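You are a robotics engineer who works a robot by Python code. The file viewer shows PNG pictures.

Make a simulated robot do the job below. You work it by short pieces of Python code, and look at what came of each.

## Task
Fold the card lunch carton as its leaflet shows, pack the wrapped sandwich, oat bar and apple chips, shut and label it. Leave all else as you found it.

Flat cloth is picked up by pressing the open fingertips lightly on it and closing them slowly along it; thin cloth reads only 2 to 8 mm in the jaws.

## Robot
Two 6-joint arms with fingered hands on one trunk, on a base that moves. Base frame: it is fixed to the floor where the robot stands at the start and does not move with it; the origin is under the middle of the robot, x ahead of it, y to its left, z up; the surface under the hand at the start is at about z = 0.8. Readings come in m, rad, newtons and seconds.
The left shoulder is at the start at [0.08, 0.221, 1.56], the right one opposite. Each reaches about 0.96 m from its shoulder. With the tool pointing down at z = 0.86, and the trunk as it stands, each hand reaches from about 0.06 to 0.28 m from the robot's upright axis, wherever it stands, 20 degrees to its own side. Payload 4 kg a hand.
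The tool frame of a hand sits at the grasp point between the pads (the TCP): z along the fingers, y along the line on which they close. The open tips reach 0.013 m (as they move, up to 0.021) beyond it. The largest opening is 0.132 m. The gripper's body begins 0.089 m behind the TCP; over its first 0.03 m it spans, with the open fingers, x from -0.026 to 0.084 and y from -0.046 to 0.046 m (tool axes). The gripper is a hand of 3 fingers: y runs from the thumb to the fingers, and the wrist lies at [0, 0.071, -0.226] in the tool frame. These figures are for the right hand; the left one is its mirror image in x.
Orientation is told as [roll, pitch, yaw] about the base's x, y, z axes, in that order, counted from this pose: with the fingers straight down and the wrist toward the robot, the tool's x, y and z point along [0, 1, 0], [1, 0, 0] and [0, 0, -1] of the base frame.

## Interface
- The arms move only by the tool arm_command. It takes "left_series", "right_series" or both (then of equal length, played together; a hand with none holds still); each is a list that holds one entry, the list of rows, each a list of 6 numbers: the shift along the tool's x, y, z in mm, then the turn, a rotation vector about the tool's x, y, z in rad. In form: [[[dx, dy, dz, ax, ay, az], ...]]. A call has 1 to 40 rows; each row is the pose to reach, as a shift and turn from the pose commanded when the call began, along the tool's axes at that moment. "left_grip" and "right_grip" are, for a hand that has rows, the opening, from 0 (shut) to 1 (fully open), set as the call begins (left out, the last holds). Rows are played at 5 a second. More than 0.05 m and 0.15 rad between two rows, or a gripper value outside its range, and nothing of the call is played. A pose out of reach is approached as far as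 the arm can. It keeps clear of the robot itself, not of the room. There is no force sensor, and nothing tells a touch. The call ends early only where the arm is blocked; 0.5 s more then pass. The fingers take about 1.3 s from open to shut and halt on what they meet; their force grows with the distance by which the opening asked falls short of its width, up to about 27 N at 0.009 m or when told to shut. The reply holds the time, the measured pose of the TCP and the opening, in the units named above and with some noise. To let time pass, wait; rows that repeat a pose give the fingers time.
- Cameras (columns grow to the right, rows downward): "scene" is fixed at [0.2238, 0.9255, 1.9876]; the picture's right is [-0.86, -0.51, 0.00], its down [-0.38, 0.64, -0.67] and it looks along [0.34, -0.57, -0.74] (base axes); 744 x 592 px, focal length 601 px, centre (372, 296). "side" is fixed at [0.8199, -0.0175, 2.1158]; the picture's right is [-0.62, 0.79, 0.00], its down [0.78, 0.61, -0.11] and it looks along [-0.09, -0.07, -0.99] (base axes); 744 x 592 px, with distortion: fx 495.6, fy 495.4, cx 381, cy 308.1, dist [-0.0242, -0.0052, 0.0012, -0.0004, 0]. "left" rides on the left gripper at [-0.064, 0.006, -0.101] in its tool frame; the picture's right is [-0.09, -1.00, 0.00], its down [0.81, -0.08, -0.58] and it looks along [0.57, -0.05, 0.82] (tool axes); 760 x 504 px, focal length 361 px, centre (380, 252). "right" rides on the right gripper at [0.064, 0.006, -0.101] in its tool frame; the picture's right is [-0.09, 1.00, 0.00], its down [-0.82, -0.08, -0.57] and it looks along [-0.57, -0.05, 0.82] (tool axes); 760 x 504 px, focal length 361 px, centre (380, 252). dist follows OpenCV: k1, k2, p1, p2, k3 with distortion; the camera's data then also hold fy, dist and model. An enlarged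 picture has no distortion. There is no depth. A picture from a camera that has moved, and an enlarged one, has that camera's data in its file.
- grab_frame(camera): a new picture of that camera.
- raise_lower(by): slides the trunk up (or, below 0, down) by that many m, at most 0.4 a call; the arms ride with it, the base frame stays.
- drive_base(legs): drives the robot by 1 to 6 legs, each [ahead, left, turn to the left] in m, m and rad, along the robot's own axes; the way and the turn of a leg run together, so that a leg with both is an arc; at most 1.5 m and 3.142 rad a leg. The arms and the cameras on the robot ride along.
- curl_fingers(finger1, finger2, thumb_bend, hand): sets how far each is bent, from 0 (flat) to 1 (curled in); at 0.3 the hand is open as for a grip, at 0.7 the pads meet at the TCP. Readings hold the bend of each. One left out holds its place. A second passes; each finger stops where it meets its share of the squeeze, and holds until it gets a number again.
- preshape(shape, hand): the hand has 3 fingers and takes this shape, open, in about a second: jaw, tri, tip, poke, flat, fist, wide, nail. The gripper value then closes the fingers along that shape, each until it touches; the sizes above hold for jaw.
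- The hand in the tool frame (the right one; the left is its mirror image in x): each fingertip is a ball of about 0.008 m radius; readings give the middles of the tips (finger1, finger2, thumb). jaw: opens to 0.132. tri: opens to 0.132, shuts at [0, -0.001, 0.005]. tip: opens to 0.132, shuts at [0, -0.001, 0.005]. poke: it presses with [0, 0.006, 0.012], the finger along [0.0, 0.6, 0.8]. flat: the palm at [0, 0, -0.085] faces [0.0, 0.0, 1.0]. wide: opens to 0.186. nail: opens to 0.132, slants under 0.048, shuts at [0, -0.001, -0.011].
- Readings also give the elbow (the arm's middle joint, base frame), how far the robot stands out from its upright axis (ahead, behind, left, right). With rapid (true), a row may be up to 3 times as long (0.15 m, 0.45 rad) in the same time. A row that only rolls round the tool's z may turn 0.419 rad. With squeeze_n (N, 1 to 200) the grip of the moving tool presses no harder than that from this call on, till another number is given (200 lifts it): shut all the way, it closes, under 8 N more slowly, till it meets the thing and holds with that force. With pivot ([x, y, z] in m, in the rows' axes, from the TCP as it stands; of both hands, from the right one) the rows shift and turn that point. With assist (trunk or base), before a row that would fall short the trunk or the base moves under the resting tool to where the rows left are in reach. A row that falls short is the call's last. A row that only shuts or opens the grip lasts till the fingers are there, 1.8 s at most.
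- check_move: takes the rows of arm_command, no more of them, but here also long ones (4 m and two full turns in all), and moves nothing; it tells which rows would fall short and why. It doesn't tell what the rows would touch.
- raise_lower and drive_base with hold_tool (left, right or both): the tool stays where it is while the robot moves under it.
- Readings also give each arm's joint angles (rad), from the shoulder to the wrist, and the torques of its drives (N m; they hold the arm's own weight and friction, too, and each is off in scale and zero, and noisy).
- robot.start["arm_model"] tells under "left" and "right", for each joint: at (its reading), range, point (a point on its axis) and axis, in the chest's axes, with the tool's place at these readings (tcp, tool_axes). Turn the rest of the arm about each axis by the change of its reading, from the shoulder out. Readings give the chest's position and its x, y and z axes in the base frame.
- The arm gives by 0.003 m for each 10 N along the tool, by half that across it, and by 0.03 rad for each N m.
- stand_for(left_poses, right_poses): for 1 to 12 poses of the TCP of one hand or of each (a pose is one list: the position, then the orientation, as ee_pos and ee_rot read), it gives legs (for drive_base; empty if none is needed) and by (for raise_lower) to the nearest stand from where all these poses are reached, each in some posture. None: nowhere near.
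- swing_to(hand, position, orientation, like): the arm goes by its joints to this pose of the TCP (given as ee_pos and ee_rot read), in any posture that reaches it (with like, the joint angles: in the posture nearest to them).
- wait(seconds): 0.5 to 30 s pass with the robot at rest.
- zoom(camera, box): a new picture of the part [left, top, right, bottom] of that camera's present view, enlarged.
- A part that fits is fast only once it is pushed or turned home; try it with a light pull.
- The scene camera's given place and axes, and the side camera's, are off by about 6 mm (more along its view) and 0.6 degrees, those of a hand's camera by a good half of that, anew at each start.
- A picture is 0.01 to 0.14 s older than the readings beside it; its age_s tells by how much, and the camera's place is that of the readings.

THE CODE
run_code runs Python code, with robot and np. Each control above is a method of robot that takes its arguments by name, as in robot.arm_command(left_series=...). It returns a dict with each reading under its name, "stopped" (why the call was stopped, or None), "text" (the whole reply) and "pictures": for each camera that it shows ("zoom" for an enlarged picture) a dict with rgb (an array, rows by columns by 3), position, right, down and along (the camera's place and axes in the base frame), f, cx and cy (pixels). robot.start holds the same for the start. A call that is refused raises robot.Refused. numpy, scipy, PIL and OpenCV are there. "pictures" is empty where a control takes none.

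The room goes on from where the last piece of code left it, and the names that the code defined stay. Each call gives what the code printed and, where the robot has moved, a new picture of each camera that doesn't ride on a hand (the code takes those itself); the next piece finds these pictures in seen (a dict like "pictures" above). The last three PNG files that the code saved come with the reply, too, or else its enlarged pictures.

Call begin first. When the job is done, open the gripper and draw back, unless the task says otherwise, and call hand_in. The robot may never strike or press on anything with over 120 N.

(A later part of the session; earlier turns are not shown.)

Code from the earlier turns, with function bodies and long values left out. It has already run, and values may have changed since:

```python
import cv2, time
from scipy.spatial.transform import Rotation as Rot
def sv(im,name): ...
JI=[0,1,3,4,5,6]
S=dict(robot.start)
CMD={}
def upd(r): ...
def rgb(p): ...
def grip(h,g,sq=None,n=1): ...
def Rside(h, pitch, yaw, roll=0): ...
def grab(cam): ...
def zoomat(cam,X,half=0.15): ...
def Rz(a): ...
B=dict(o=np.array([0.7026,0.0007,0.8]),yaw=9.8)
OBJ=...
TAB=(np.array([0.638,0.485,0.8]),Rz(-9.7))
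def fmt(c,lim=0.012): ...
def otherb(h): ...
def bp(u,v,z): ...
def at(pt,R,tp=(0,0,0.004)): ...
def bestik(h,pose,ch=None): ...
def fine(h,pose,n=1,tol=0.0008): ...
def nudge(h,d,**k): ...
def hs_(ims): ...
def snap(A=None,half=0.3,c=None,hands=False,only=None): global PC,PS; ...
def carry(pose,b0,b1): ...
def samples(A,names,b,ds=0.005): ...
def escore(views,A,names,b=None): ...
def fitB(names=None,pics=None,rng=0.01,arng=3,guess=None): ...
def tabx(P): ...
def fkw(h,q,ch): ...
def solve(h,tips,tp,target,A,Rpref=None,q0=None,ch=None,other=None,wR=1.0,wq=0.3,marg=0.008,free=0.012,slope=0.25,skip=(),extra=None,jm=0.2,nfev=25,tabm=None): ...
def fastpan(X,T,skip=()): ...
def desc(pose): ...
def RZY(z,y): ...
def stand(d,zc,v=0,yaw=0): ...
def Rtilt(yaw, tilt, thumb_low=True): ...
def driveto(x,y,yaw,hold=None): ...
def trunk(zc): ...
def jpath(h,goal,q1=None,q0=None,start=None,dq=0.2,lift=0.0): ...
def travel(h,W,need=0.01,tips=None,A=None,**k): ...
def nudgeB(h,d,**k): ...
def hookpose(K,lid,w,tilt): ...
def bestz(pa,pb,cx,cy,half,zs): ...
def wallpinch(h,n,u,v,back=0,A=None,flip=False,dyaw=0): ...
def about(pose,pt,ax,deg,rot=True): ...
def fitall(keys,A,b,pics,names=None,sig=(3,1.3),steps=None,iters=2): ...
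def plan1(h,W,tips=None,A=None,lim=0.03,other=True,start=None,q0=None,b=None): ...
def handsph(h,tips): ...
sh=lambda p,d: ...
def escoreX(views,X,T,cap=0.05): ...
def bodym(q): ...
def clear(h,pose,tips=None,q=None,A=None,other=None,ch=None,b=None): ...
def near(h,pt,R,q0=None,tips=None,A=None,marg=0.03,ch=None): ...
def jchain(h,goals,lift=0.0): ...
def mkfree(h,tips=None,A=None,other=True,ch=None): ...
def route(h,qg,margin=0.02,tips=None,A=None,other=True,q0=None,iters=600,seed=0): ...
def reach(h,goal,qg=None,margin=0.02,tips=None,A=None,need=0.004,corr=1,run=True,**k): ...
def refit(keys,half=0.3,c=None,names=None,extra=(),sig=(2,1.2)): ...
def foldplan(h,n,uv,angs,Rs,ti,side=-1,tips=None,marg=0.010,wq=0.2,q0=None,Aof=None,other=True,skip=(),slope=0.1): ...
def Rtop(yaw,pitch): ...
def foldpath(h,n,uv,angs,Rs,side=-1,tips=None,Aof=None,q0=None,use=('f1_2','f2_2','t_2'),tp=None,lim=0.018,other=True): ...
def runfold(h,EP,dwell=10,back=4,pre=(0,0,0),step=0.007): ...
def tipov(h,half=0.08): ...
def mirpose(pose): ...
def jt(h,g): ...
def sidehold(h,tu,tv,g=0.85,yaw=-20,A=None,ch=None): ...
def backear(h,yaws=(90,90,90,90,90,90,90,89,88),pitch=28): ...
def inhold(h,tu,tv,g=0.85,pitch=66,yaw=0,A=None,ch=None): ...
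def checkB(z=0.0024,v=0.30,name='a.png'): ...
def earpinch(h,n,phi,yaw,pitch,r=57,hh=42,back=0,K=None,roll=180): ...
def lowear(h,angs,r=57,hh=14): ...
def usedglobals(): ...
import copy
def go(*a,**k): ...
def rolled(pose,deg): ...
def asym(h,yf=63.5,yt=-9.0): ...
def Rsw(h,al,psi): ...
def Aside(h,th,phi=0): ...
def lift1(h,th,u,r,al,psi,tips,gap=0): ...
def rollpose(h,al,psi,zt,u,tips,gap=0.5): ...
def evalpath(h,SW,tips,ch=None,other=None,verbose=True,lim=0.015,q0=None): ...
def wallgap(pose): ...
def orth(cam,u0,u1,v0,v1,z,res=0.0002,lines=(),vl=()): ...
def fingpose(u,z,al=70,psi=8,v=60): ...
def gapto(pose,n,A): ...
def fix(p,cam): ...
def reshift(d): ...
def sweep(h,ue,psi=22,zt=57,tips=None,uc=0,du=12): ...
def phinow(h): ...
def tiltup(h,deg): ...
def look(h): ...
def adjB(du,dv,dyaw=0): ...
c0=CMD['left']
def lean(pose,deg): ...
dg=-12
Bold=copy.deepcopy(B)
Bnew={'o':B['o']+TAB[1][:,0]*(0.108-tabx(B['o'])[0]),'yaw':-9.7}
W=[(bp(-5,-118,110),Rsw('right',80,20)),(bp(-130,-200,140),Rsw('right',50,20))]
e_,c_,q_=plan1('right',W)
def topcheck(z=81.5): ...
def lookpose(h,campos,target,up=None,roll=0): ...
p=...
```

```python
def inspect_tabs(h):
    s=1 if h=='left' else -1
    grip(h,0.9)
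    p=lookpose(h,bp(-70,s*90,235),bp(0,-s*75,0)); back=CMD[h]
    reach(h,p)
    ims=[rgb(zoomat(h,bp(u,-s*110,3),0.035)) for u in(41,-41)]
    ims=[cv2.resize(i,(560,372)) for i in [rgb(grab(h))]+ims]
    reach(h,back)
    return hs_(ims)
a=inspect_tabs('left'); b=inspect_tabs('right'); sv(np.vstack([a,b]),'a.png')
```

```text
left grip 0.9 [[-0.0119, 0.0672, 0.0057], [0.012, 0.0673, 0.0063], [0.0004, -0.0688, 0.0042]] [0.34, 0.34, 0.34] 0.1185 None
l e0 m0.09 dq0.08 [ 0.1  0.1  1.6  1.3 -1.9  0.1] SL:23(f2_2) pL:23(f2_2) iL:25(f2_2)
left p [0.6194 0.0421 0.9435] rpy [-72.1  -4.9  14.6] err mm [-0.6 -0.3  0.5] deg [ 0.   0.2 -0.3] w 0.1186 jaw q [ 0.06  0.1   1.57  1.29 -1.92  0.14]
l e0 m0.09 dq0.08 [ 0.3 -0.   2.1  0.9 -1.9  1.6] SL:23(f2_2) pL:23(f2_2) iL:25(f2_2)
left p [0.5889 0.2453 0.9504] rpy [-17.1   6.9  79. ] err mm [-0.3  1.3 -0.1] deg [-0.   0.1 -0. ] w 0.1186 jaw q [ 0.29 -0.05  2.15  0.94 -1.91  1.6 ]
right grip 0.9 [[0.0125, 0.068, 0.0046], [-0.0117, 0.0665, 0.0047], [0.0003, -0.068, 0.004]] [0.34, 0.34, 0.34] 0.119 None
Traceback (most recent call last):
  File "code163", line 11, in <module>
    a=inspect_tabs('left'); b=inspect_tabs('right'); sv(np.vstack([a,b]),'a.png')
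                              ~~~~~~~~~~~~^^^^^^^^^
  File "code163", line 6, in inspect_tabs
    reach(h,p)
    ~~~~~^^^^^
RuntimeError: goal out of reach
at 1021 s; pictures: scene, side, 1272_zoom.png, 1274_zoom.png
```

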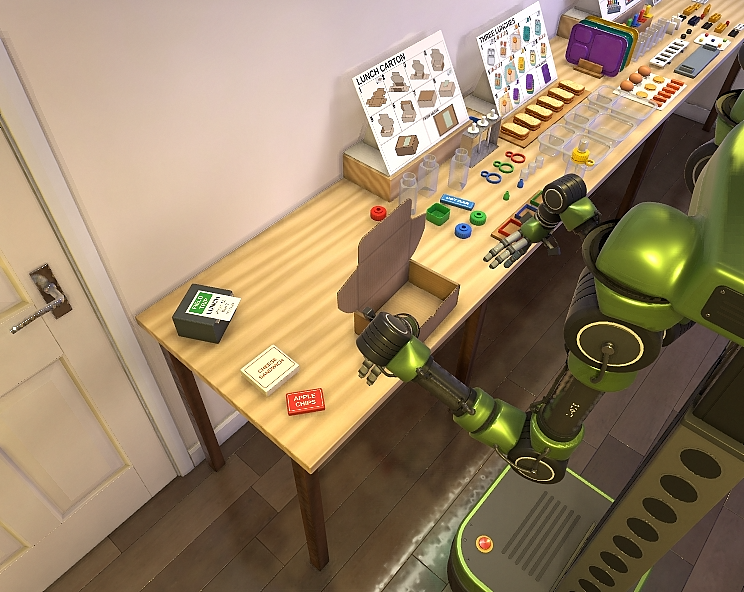

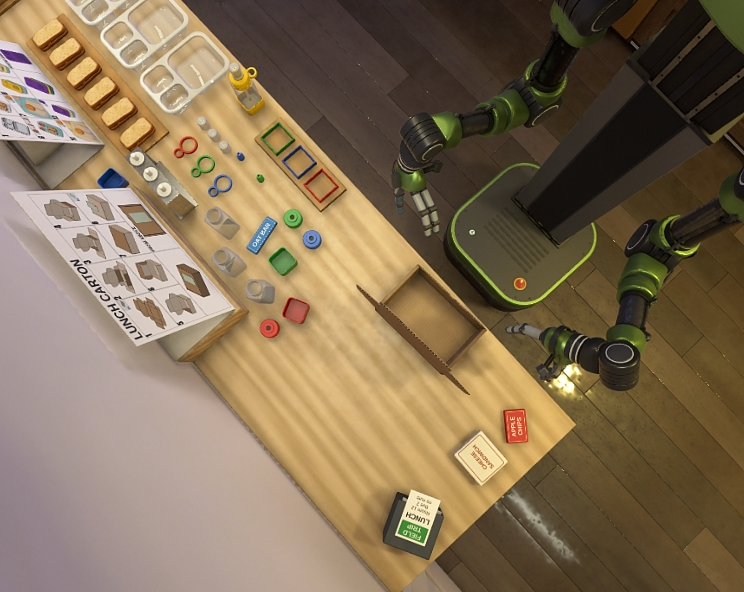

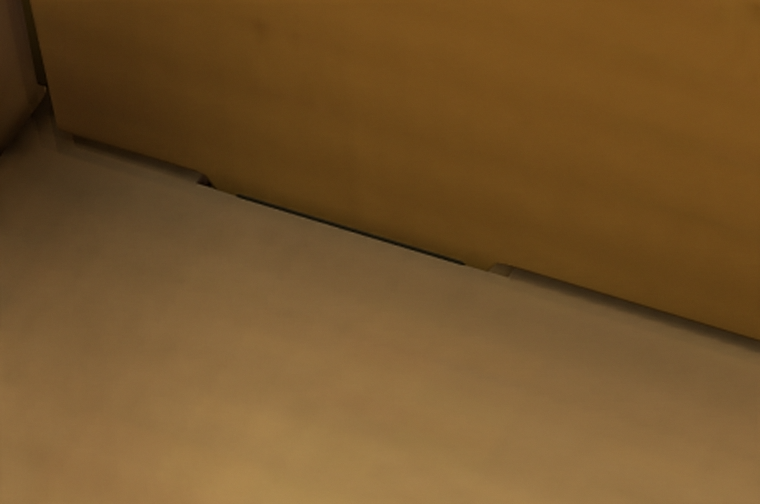

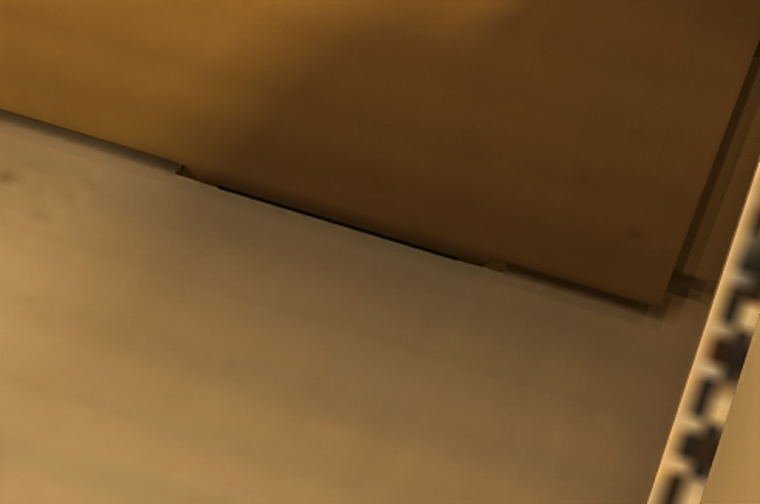

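```python
back=CMD['right']
p=lookpose('right',bp(-100,-70,235),bp(0,55,20)); q,e,m=bestik('right',p); print(e,m)
reach('right',p)
ims=[rgb(zoomat('right',bp(u,110,3),0.035)) for u in(41,-41)]
sv(hs_(ims),'a.png')
reach('right',back)
```

```text
1.8013833070653197e-05 0.2748529776875479
r e0 m0.21 dq0.05 [-0.   0.   1.7  1.3 -1.7  0.2] lid:28(f2_2) wR:29(f2_2) tuck:29(f2_2)
right p [0.6029 0.0121 0.9412] rpy [ 71.6  -5.  -42.8] err mm [-1.2 -1.7 -0.9] deg [ 0.1 -0.   0.2] w 0.1185 jaw q [ 0.01 -0.01  1.7   1.28 -1.74  0.22]
r e0 m0.19 dq0.04 [ 0.2 -0.1  2.2  0.  -1.8 -1.5] 
right p [ 0.5033 -0.1545  0.9402] rpy [-20.2 -40.   80.4] err mm [1.1 3.3 0.2] deg [-0.  -0.1 -0. ] w 0.1185 jaw q [ 0.18 -0.15  2.23  0.02 -1.81 -1.52]
at 1038 s; pictures: scene, side, a.png
```

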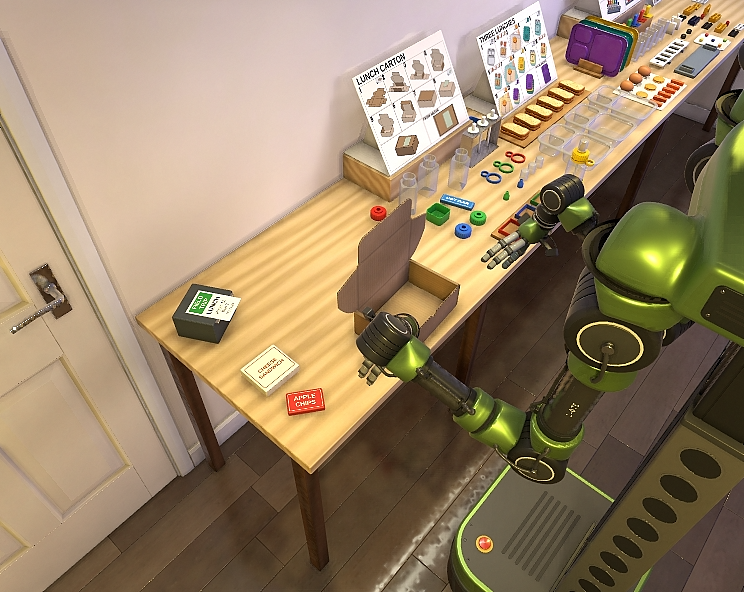

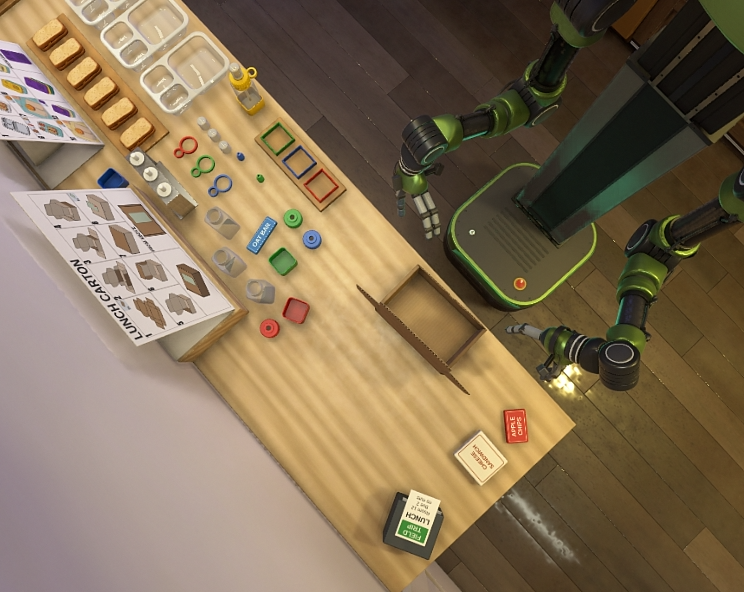

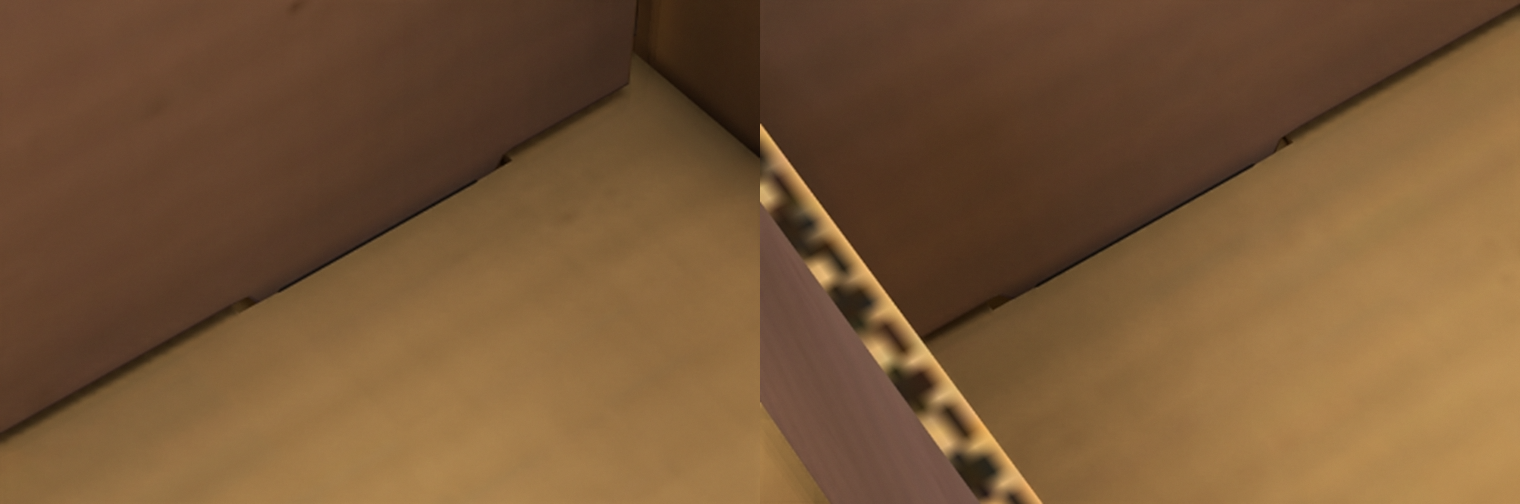

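```python
def objview(name,z,half=0.085,res=0.00035,cams=('side','scene')):
    x,y,yaw,hx,hy,_=OBJ[name]; ims=[]
    old=copy.deepcopy(B); B['o']=np.array([x,y,0.8]); B['yaw']=yaw
    try:
        for c in cams: ims.append(orth(c,-half*1000,half*1000,-half*1000,half*1000,z,res,lines=(-hx*1000,hx*1000),vl=(-hy*1000,hy*1000)))
    finally: B.update(old)
    return np.vstack(ims)
sv(hs_([objview('sand',23),objview('chips',14),objview('oat',13)]),'a.png')
print({k:OBJ[k] for k in('sand','chips','oat')})
```

```text
{'sand': (np.float64(0.8532), np.float64(0.3361), -10.5, 0.046, 0.052, 0.824), 'chips': (np.float64(0.7342), np.float64(0.3611), 42, 0.042, 0.028, 0.815), 'oat': (np.float64(0.7512), np.float64(-0.4749), 6.5, 0.052, 0.018, 0.815)}
at 1038 s; pictures: a.png
```

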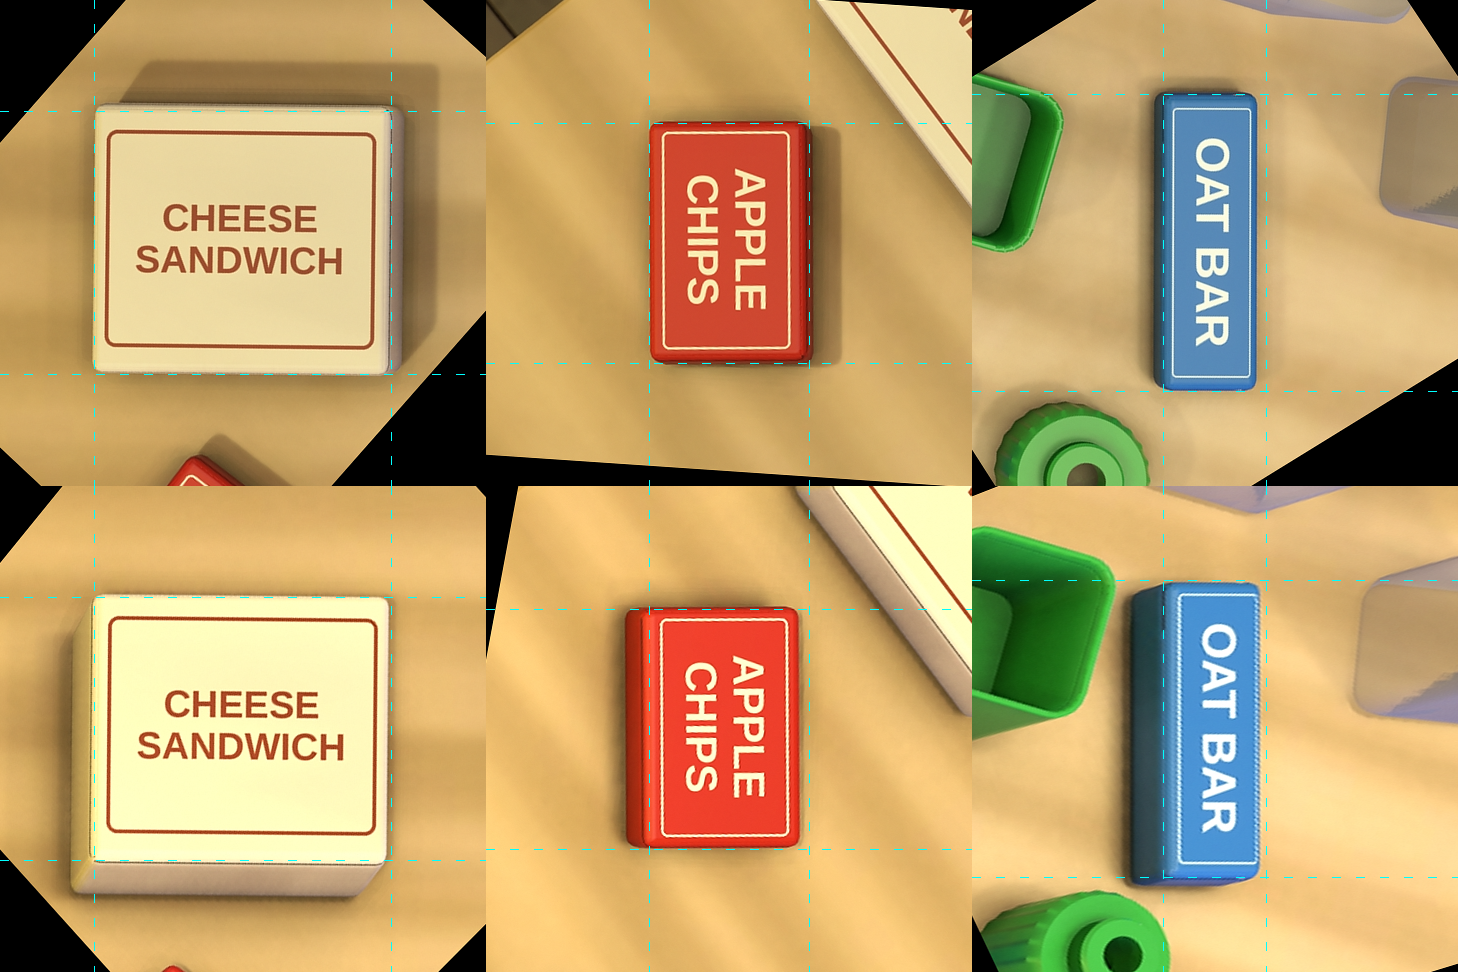

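```python
def mv(name,du,dv,dyaw=0):
    x,y,yaw,hx,hy,t=OBJ[name]; d=Rz(yaw)@np.array([du,dv,0])/1000; OBJ[name]=(x+d[0],y+d[1],yaw+dyaw,hx,hy,t)
mv('sand',1.2,0,-0.6); mv('oat',0,2)
def Rw(h,yaw,pitch,flip=False):
    """yaw: world heading of the item's long (u) axis; pinch across it"""
    R=Rside(h,pitch,yaw)
    return R@Rot.from_euler('z',np.pi).as_matrix() if flip else R
def pickpose(h,name,pitch,z,du=0,flip=False):
    x,y,yaw=OBJ[name][:3]; c=np.array([x,y,0.8+z/1000])+Rz(yaw)@[du/1000,0,0]
    return at(c,Rw(h,yaw,pitch,flip),(0,0,0.005))
def placepose(h,u,v,z,pitch,flip=False): return at(bp(u,v,z),Rw(h,B['yaw'],pitch,flip),(0,0,0.005))
def ev(h,p,g,ch=None,t=''):
    q,e,m=bestik(h,p,ch); print(t,'e%.0f m%.2f'%(e*1000,m),np.round(q[JI],1),fmt(clear(h,p,jt(h,g),q,None,None,ch),0.025)); return q
for d,zc in((0.47,1.39),(0.47,1.45)):
    ch=stand(d,zc,0.0); print(d,zc,ch[0])
    ev('left',pickpose('left','sand',78,13),1,ch,'sand pick'); ev('left',placepose('left',0,0,15.5,78),0.95,ch,'sand place')
    ev('left',pickpose('left','sand',80,13,flip=True),1,ch,'sand pick F'); ev('left',placepose('left',4,0,15.5,80,True),0.95,ch,'sand place F')
    ev('left',pickpose('left','chips',86,10),0.6,ch,'chips pick'); ev('left',placepose('left',-10,24,36,82),0.55,ch,'chips place')
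    ev('left',pickpose('left','chips',86,10,flip=True),0.6,ch,'chips pick F'); ev('left',placepose('left',0,24,36,86,True),0.55,ch,'chips place F')
    ev('right',pickpose('right','oat',84,10,-4),0.38,ch,'oat pick'); ev('right',placepose('right',-8,-36,36,80),0.36,ch,'oat place')
    ev('right',pickpose('right','oat',84,10,-12,True),0.38,ch,'oat pick F'); ev('right',placepose('right',-8,-36,36,84,True),0.36,ch,'oat place F')
```

```text
0.47 1.39 [0.19088221 0.06986266 1.39      ]
sand pick e0 m0.30 [ 0.4  0.5  1.1  0.7 -1.7  1.1] table:3(f2_2) sand:7(f2_2)
sand place e0 m0.69 [-0.4 -0.   1.8  0.6 -1.3  1.9] base:3(f2_2) table:5(f2_2) lid:10(cam)
sand pick F e0 m0.63 [ 0.1  0.4  1.3 -0.7 -1.4 -1.6] table:3(f1_2) sand:7(f1_2)
sand place F e0 m0.02 [-0.7  0.2  1.5 -0.7 -2.  -1. ] base:3(f1_2) table:5(f1_2) F:12(cam)
chips pick e0 m0.61 [ 0.4  0.1  1.7  0.6 -1.4  2. ] table:1(f2_2) chips:11(t_2)
chips place e0 m0.55 [-0.3 -0.   1.8  0.6 -1.5  1.9] lid:11(cam) pL:20(f2_1) iL:20(f2_1) base:24(f2_2) eFL:24(f2_1)
chips pick F e13 m0.00 [ 0.1  0.3  1.4 -0.6 -2.  -1. ] table:1(f1_2) chips:12(t_2) sand:18(f2_1)
chips place F e23 m0.00 [-0.6  0.2  1.6 -0.7 -2.  -1.2] pL:20(t_0) iL:20(t_0) base:25(f1_2)
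oat pick e0 m0.26 [ 0.6  0.8  0.5  0.5 -1.7  0.7] bot3:-2(f1_0) table:1(f2_2) bot2:3(cam) greencup:7(t_1) oat:7(t_2)
oat place e0 m0.57 [-0.3 -0.   1.9  0.6 -1.4  1.9] pR:13(f2_0) iR:13(f2_0) lid:13(cam) eFR:18(f2_1) SR:19(f2_0) eKR:22(f1_1) base:24(f2_2)
oat pick F e0 m0.84 [ 0.4  0.4  1.2 -0.6 -1.2 -2. ] table:1(f1_2) greencup:5(f2_1) oat:8(t_2) bot3:11(t_0) greencap:20(f1_1)
oat place F e18 m0.00 [-0.6  0.2  1.6 -0.7 -2.  -1.2] pR:12(t_0) iR:12(t_0) SR:17(t_0) eFR:21(t_1) base:24(f1_2)
0.47 1.45 [0.19088221 0.06986266 1.45      ]
sand pick e0 m0.46 [ 0.4  0.5  0.8  0.7 -1.5  1. ] table:3(f2_2) sand:7(f2_2)
sand place e0 m0.84 [-0.4 -0.   1.6  0.6 -1.2  1.8] base:3(f2_2) table:5(f2_2) lid:10(cam)
sand pick F e0 m0.78 [ 0.1  0.4  1.1 -0.7 -1.2 -1.5] table:3(f1_2) sand:7(f1_2)
sand place F e0 m0.16 [-0.7  0.2  1.3 -0.6 -1.8 -0.9] base:3(f1_2) table:5(f1_2) F:12(cam)
chips pick e0 m0.76 [ 0.4  0.1  1.5  0.6 -1.3  1.9] table:1(f2_2) chips:11(t_2)
chips place e0 m0.69 [-0.3 -0.   1.7  0.6 -1.3  1.8] lid:11(cam) pL:20(f2_1) iL:20(f2_1) base:24(f2_2) eFL:24(f2_1)
chips pick F e0 m0.11 [ 0.1  0.3  1.2 -0.6 -1.9 -0.9] table:1(f1_2) chips:12(t_2) sand:18(f2_1)
chips place F e0 m0.08 [-0.6  0.2  1.4 -0.6 -1.9 -1.1] pL:20(t_0) iL:20(t_0) base:25(f1_2)
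oat pick e28 m0.34 [ 0.6  0.8  0.4  0.5 -1.7  0.7] bot3:-2(f1_0) table:1(f2_2) bot2:3(cam) greencup:7(t_1) oat:7(t_2)
oat place e0 m0.71 [-0.3 -0.   1.7  0.6 -1.3  1.8] pR:13(f2_0) iR:13(f2_0) lid:13(cam) eFR:18(f2_1) SR:19(f2_0) eKR:22(f1_1) base:24(f2_2)
oat pick F e0 m0.95 [ 0.4  0.4  1.  -0.6 -1.  -1.9] table:1(f1_2) greencup:5(f2_1) oat:8(t_2) bot3:11(t_0) greencap:20(f1_1)
oat place F e0 m0.09 [-0.6  0.2  1.4 -0.7 -1.9 -1. ] pR:12(t_0) iR:12(t_0) SR:17(t_0) eFR:21(t_1) base:24(f1_2)
at 1038 s; pictures: none, as the robot has not moved
```

```python
trunk(1.455)
ch=stand(0.47,1.455,0.0)
driveto(ch[0][0]-0.004,ch[0][1]+0.012,-7.5)
grip('left',1.0)
PK=pickpose('left','sand',78,13.5)
above=(PK[0]+[0,0,0.045],PK[1])
reach('left',above); fine('left',above,2)
sv(tipov('left',0.1),'a.png'); sv(tipov('right',0.08),'b.png')
```

```text
trunk None [0.0926, 0.1126, 1.4531]
drive None [0.1873, 0.0814, -0.136]
left grip 1.0 [[-0.0121, 0.074, 0.0051], [0.0117, 0.0737, 0.0045], [0.0002, -0.0767, 0.003]] [0.3, 0.3, 0.28] 0.1319 None
l e0 m0.11 dq0.04 [ 0.4  0.5  1.1  0.7 -1.7  1.1] 
left p [0.8534 0.3353 0.8633] rpy [-11.5   0.1  79. ] err mm [ 0.  -0.8 -0.1] deg [0.  0.5 0.1] w 0.1319 jaw q [ 0.37  0.45  1.1   0.71 -1.68  1.1 ]
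left p [0.853  0.3346 0.862 ] rpy [-12.1   0.2  78.5] err mm [-0.4 -1.5 -1.4] deg [-0.2 -0.1 -0.4] w 0.1319 jaw q [ 0.37  0.44  1.1   0.72 -1.68  1.09]
at 1054 s; pictures: scene, side, a.png, b.png
```

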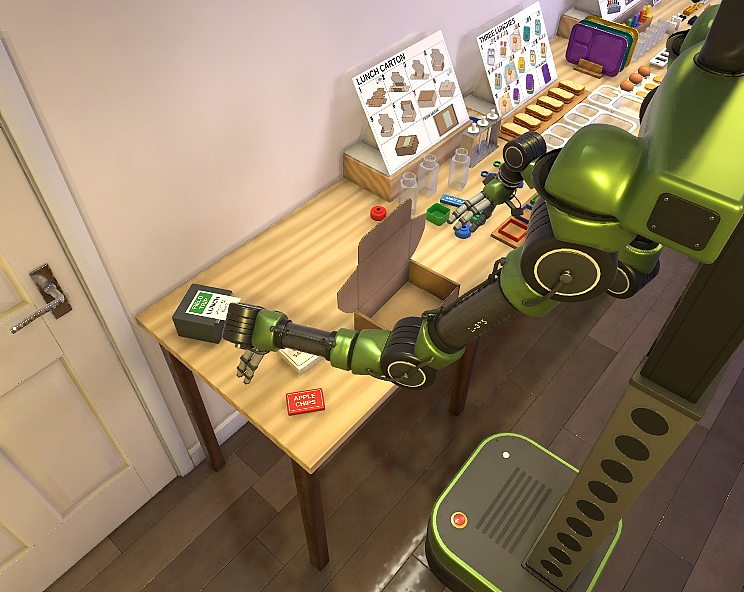

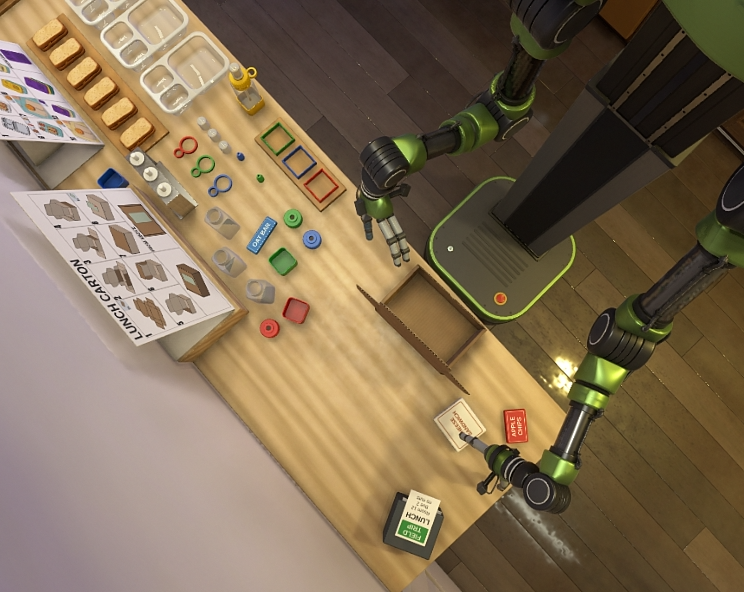

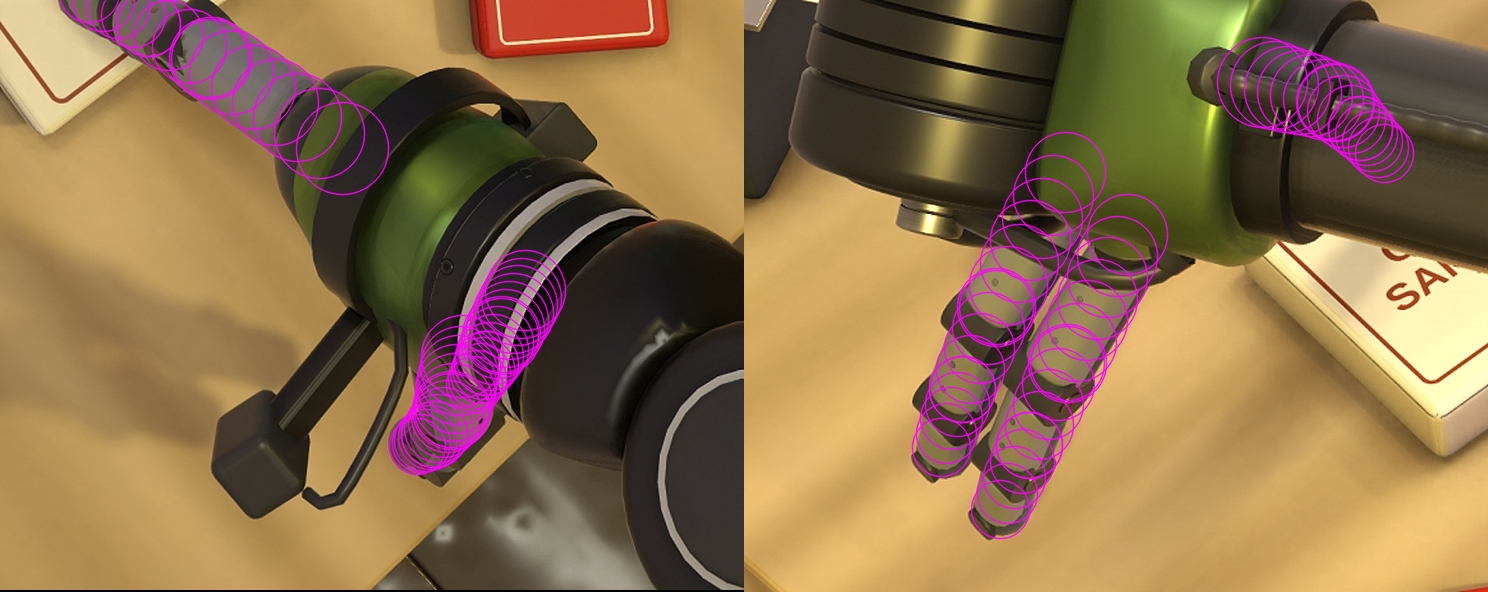

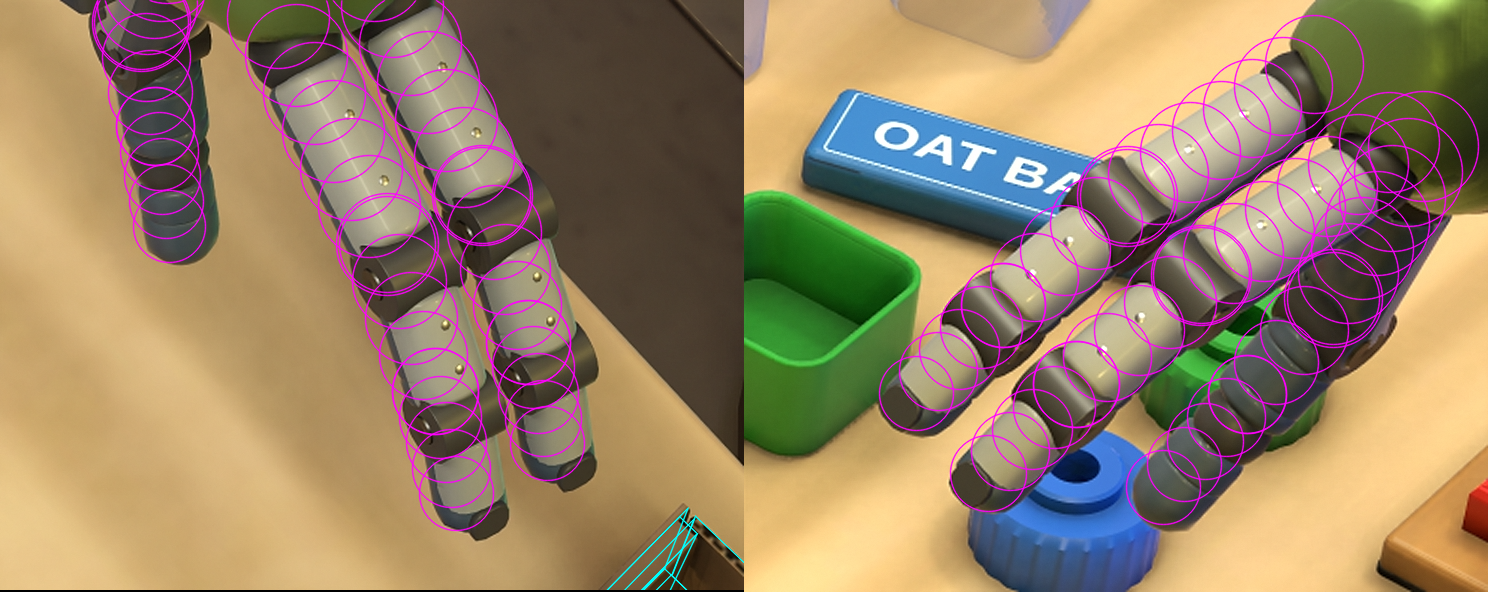

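```python
print(S['left_fingertips'],S['left_bend'])
go(left=(CMD['left'][0]+[-0.02,0.07,0.08],CMD['left'][1]),quiet=True)
OBJ['sand']=(0.819,0.243,-11.1)+OBJ['sand'][3:]
sv(hs_([objview('sand',23,half=0.1,res=0.0004),objview('chips',14,half=0.1,res=0.0004),objview('oat',13,half=0.1,res=0.0004)]),'a.png')
```

```text
[[-0.0121, 0.074, 0.0051], [0.0121, 0.0739, 0.0064], [0.0002, -0.0767, 0.003]] [0.3, 0.3, 0.28]
at 1055 s; pictures: scene, side, a.png
```

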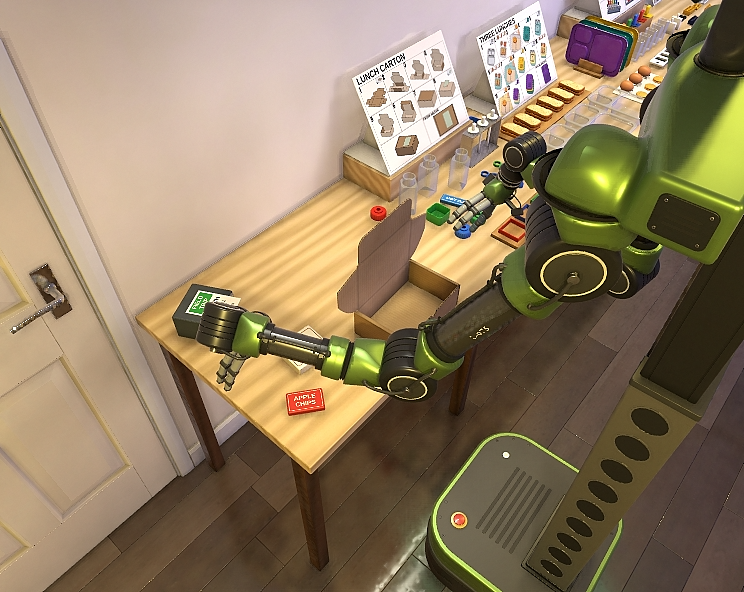

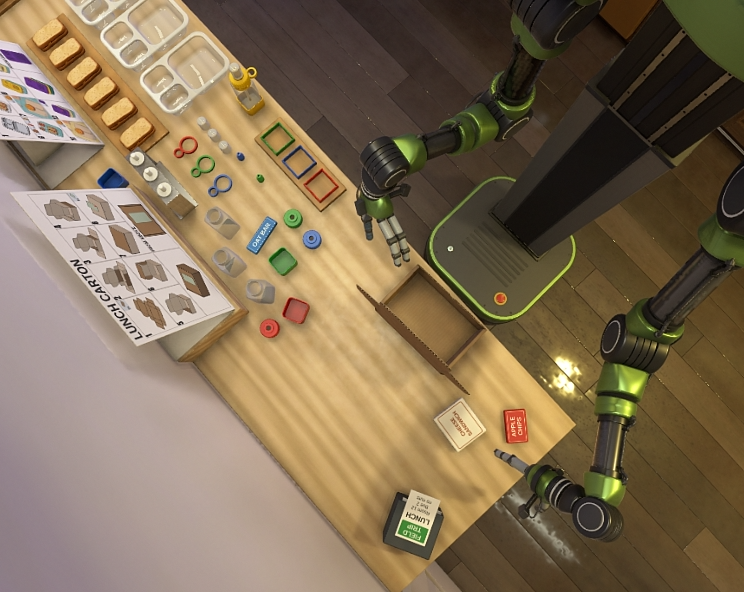

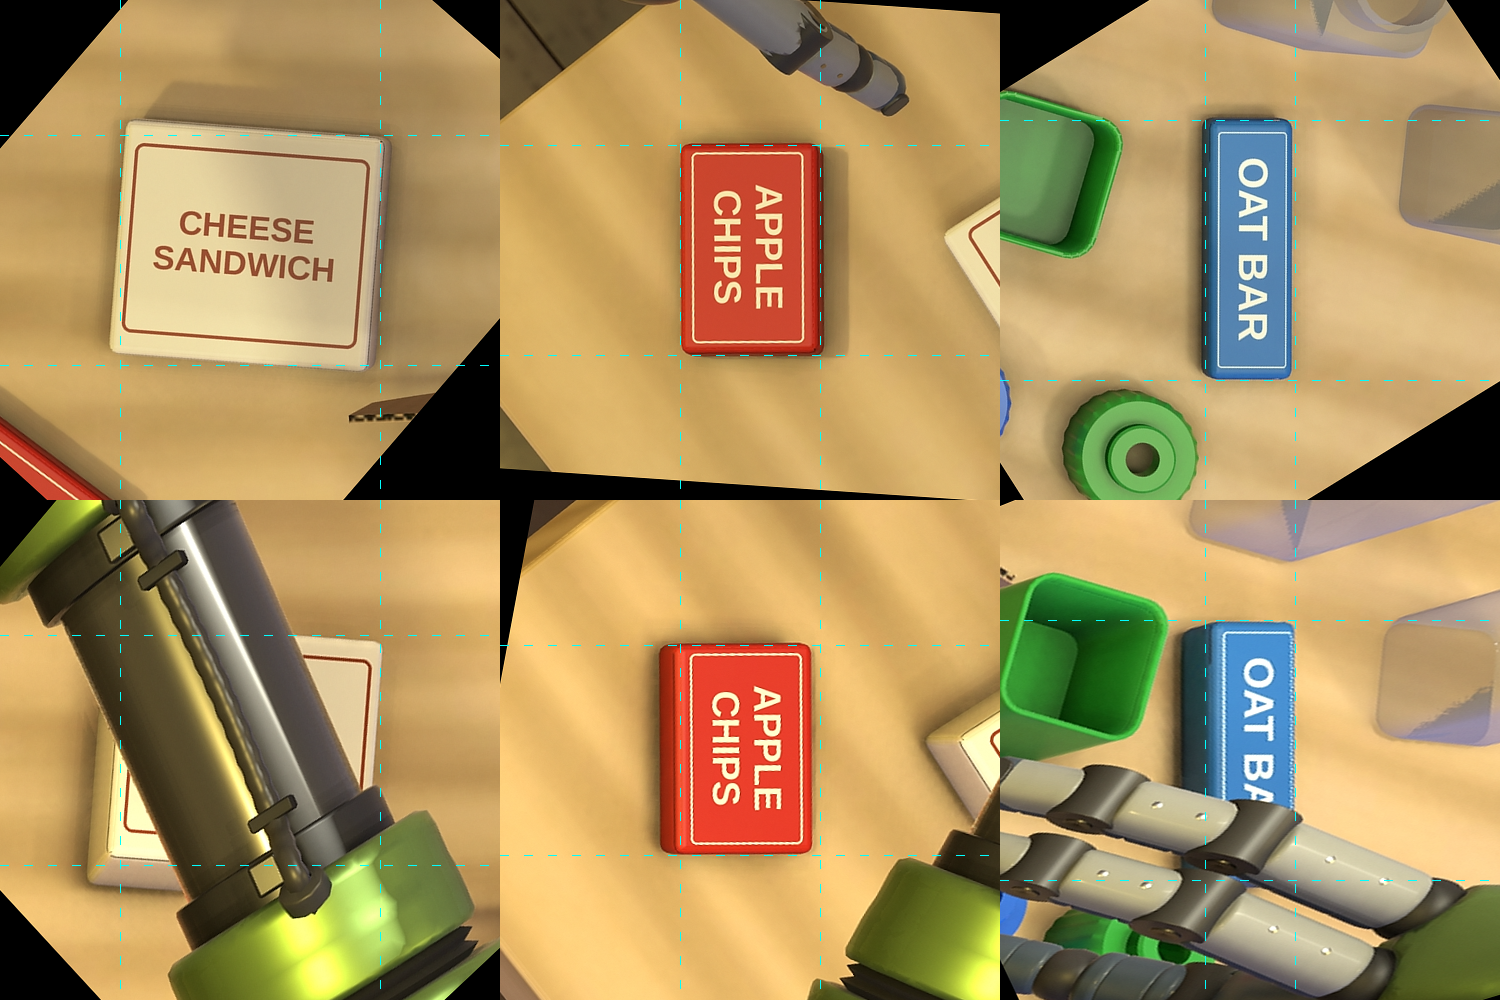

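```python
mv('sand',2,0.3,-4.3)
PK=pickpose('left','sand',79,13.5); ev('left',PK,1)
above=(PK[0]+[0,0,0.045],PK[1])
W=[(above[0]+[0,0.01,0.04],above[1]),above]
e_,c_,q_=plan1('left',W); assert c_>0.01
go(left=W,step=0.02,quiet=True); fine('left',above,2)
sv(objview('sand',23,half=0.1,res=0.0004),'a.png'); sv(rgb(grab('left')),'b.png')
```

```text
e0 m0.45 [ 0.2  0.4  1.1  0.7 -1.6  1.1] table:3(f2_2) sand:7(f2_2)
l e0 m0.08 dq0.03 [ 0.2  0.3  1.3  0.7 -1.7  1.2] 
left p [0.8197 0.2434 0.8635] rpy [-11.2   0.2  74.3] err mm [-0.4  0.2  0.1] deg [-0.2 -0.1 -0.3] w 0.1319 jaw q [ 0.2   0.33  1.28  0.72 -1.68  1.21]
at 1060 s; pictures: scene, side, a.png, b.png
```

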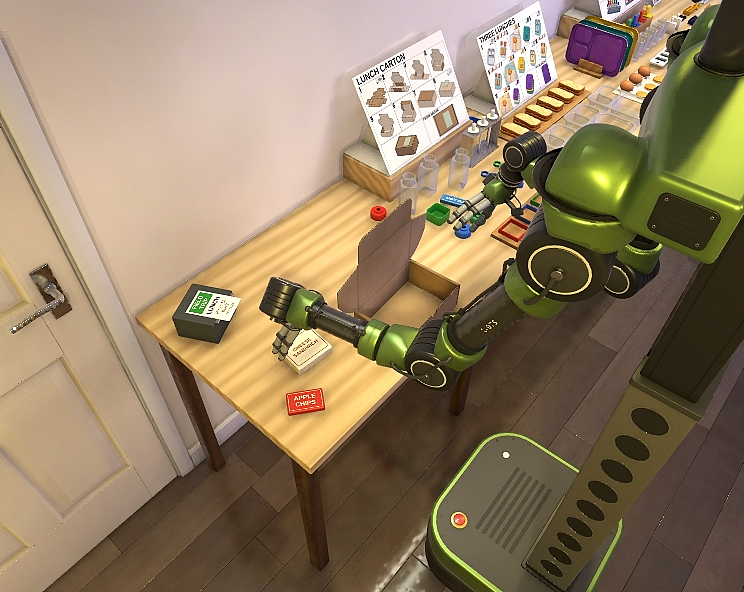

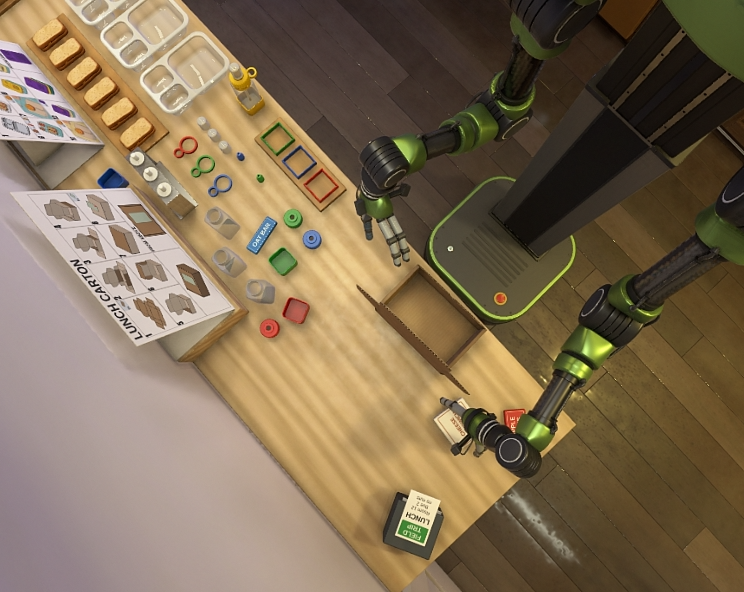

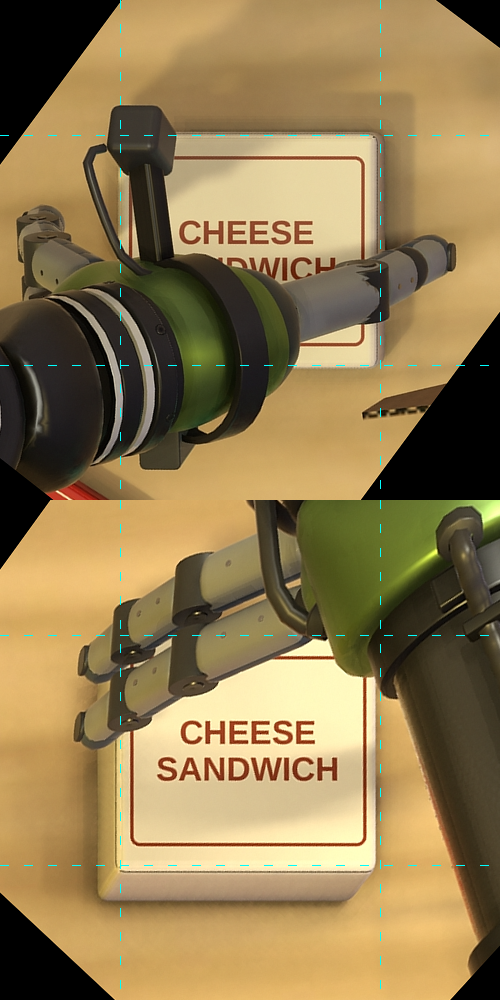

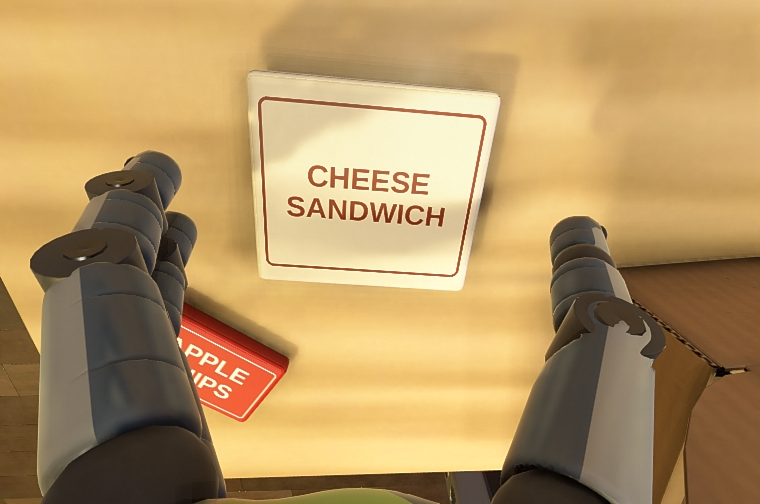

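```python
go(left=PK,step=0.01)
grip('left',0.5,9); upd(robot.wait(seconds=0.5)); print(S['left_grip_width'],S['left_fingertips'])
nudge('left',[0,0,30],step=0.008)
print(S['left_grip_width'])
snap(False,half=0.12,c=CMD['left'][0])
```

```text
left p [0.8202 0.2412 0.8198] rpy [-11.2   0.1  74.4] err mm [ 0.1 -2.   1.4] deg [-0.1 -0.2 -0.2] w 0.1319 jaw q [ 0.2   0.35  1.13  0.72 -1.57  1.12]
left grip 0.5 [[-0.0118, 0.059, 0.0049], [0.012, 0.0582, 0.0051], [-0.0003, -0.059, 0.0039]] [0.39, 0.39, 0.4] 0.1002 None
0.1002 [[-0.0118, 0.059, 0.0049], [0.012, 0.0582, 0.0051], [-0.0003, -0.059, 0.0039]]
left p [0.819  0.2417 0.848 ] rpy [-11.2   0.1  74.4] err mm [-1.1 -1.5 -0.4] deg [-0.1 -0.2 -0.2] w 0.1002 jaw q [ 0.2   0.33  1.24  0.72 -1.64  1.18]
0.1002
at 1065 s; pictures: scene, side, s.png
```

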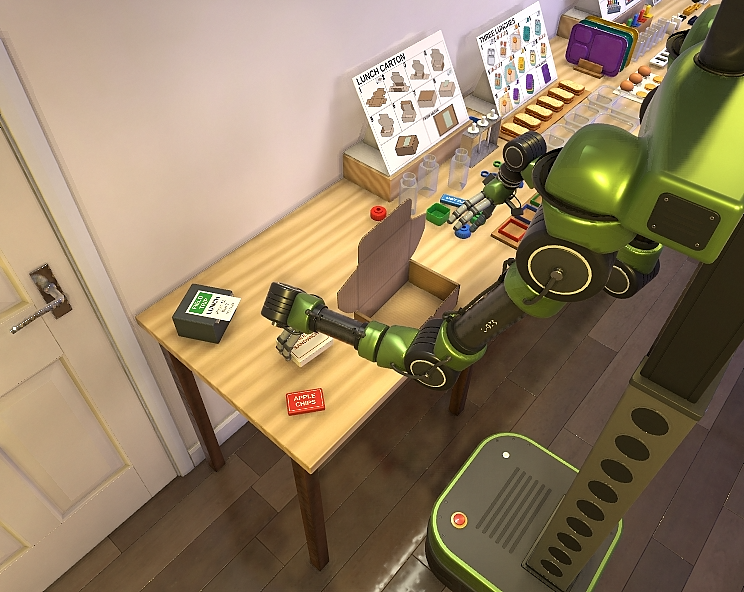

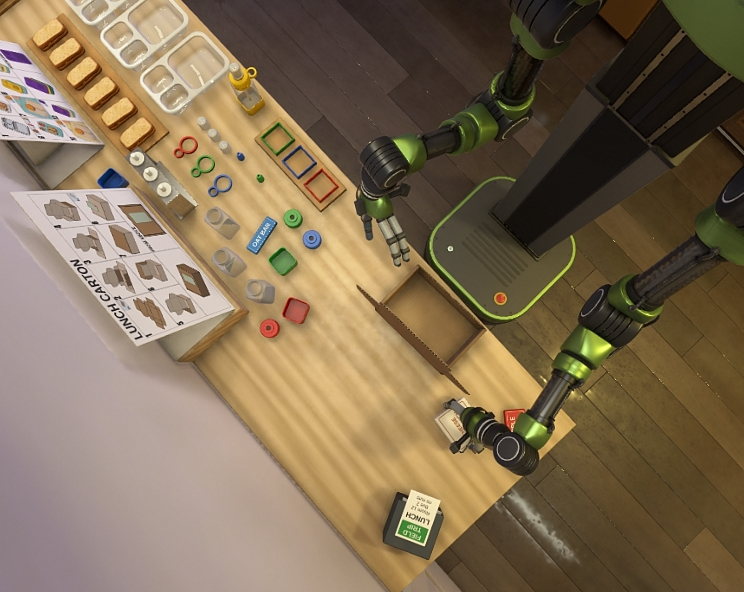

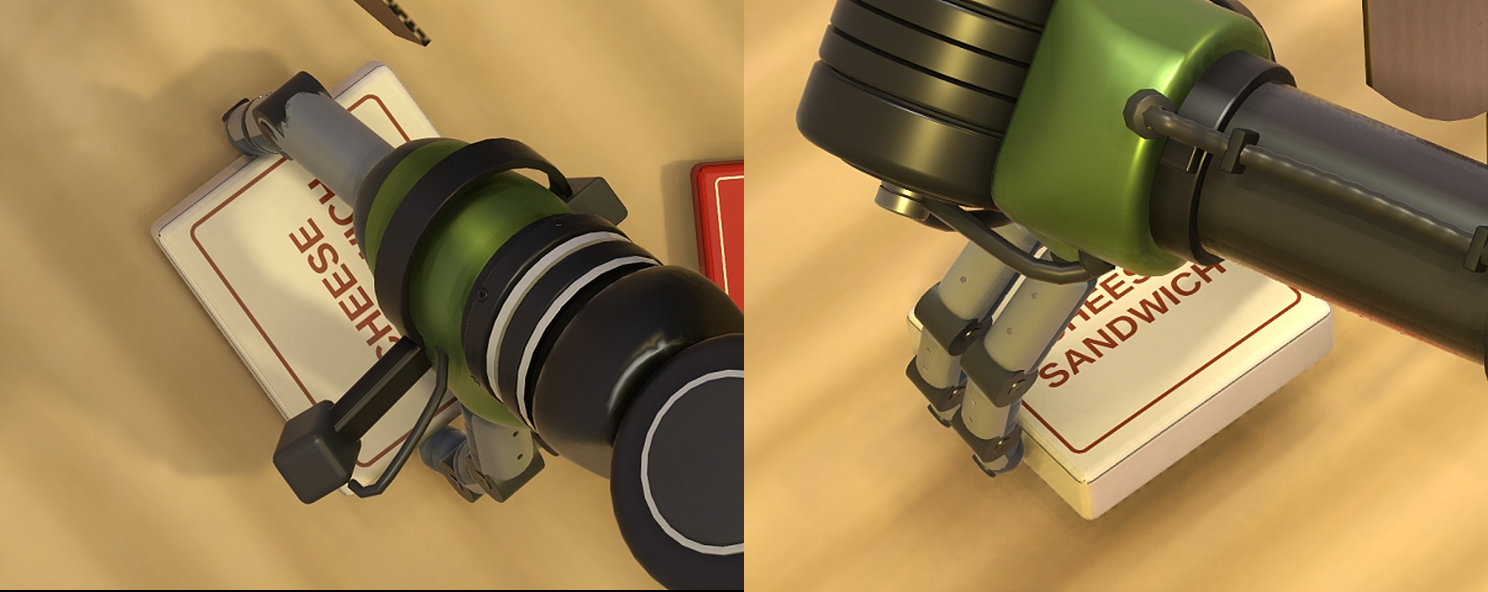

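```python
sandobj=OBJ.pop('sand')
PL=placepose('left',-3,0,16.5,79)
W=[placepose('left',130,285,70,79),placepose('left',-20,285,115,79),placepose('left',-25,150,122,77),placepose('left',-15,0,115,77)]
e_,c_,q_=plan1('left',W); assert c_>0.012 and e_<0.002
plan1('left',[placepose('left',-8,0,75,78),PL],start=W[-1],q0=q_)
go(left=W,step=0.018)
print(S['left_grip_width'])
topcheck()
```

```text
l e0 m0.12 dq0.05 [-0.4 -0.   1.9  0.5 -1.4  2. ] pL:25(f2_2) SL:25(f2_2) iL:25(f2_2) tuck:28(cam)
l e0 m0.66 dq0.04 [-0.4 -0.   1.6  0.6 -1.2  1.8] base:4(f2_2) table:6(f2_2) lid:11(cam) tuck:20(cam)
left p [0.6413 0.0192 0.9218] rpy [-13.1  -0.2  83.5] err mm [-0.8 -1.3  1.9] deg [ 0.2 -0.1 -0.2] w 0.1002 jaw q [-0.44 -0.05  1.92  0.53 -1.37  1.97]
0.1002
at 1072 s; pictures: scene, side, a.png
```

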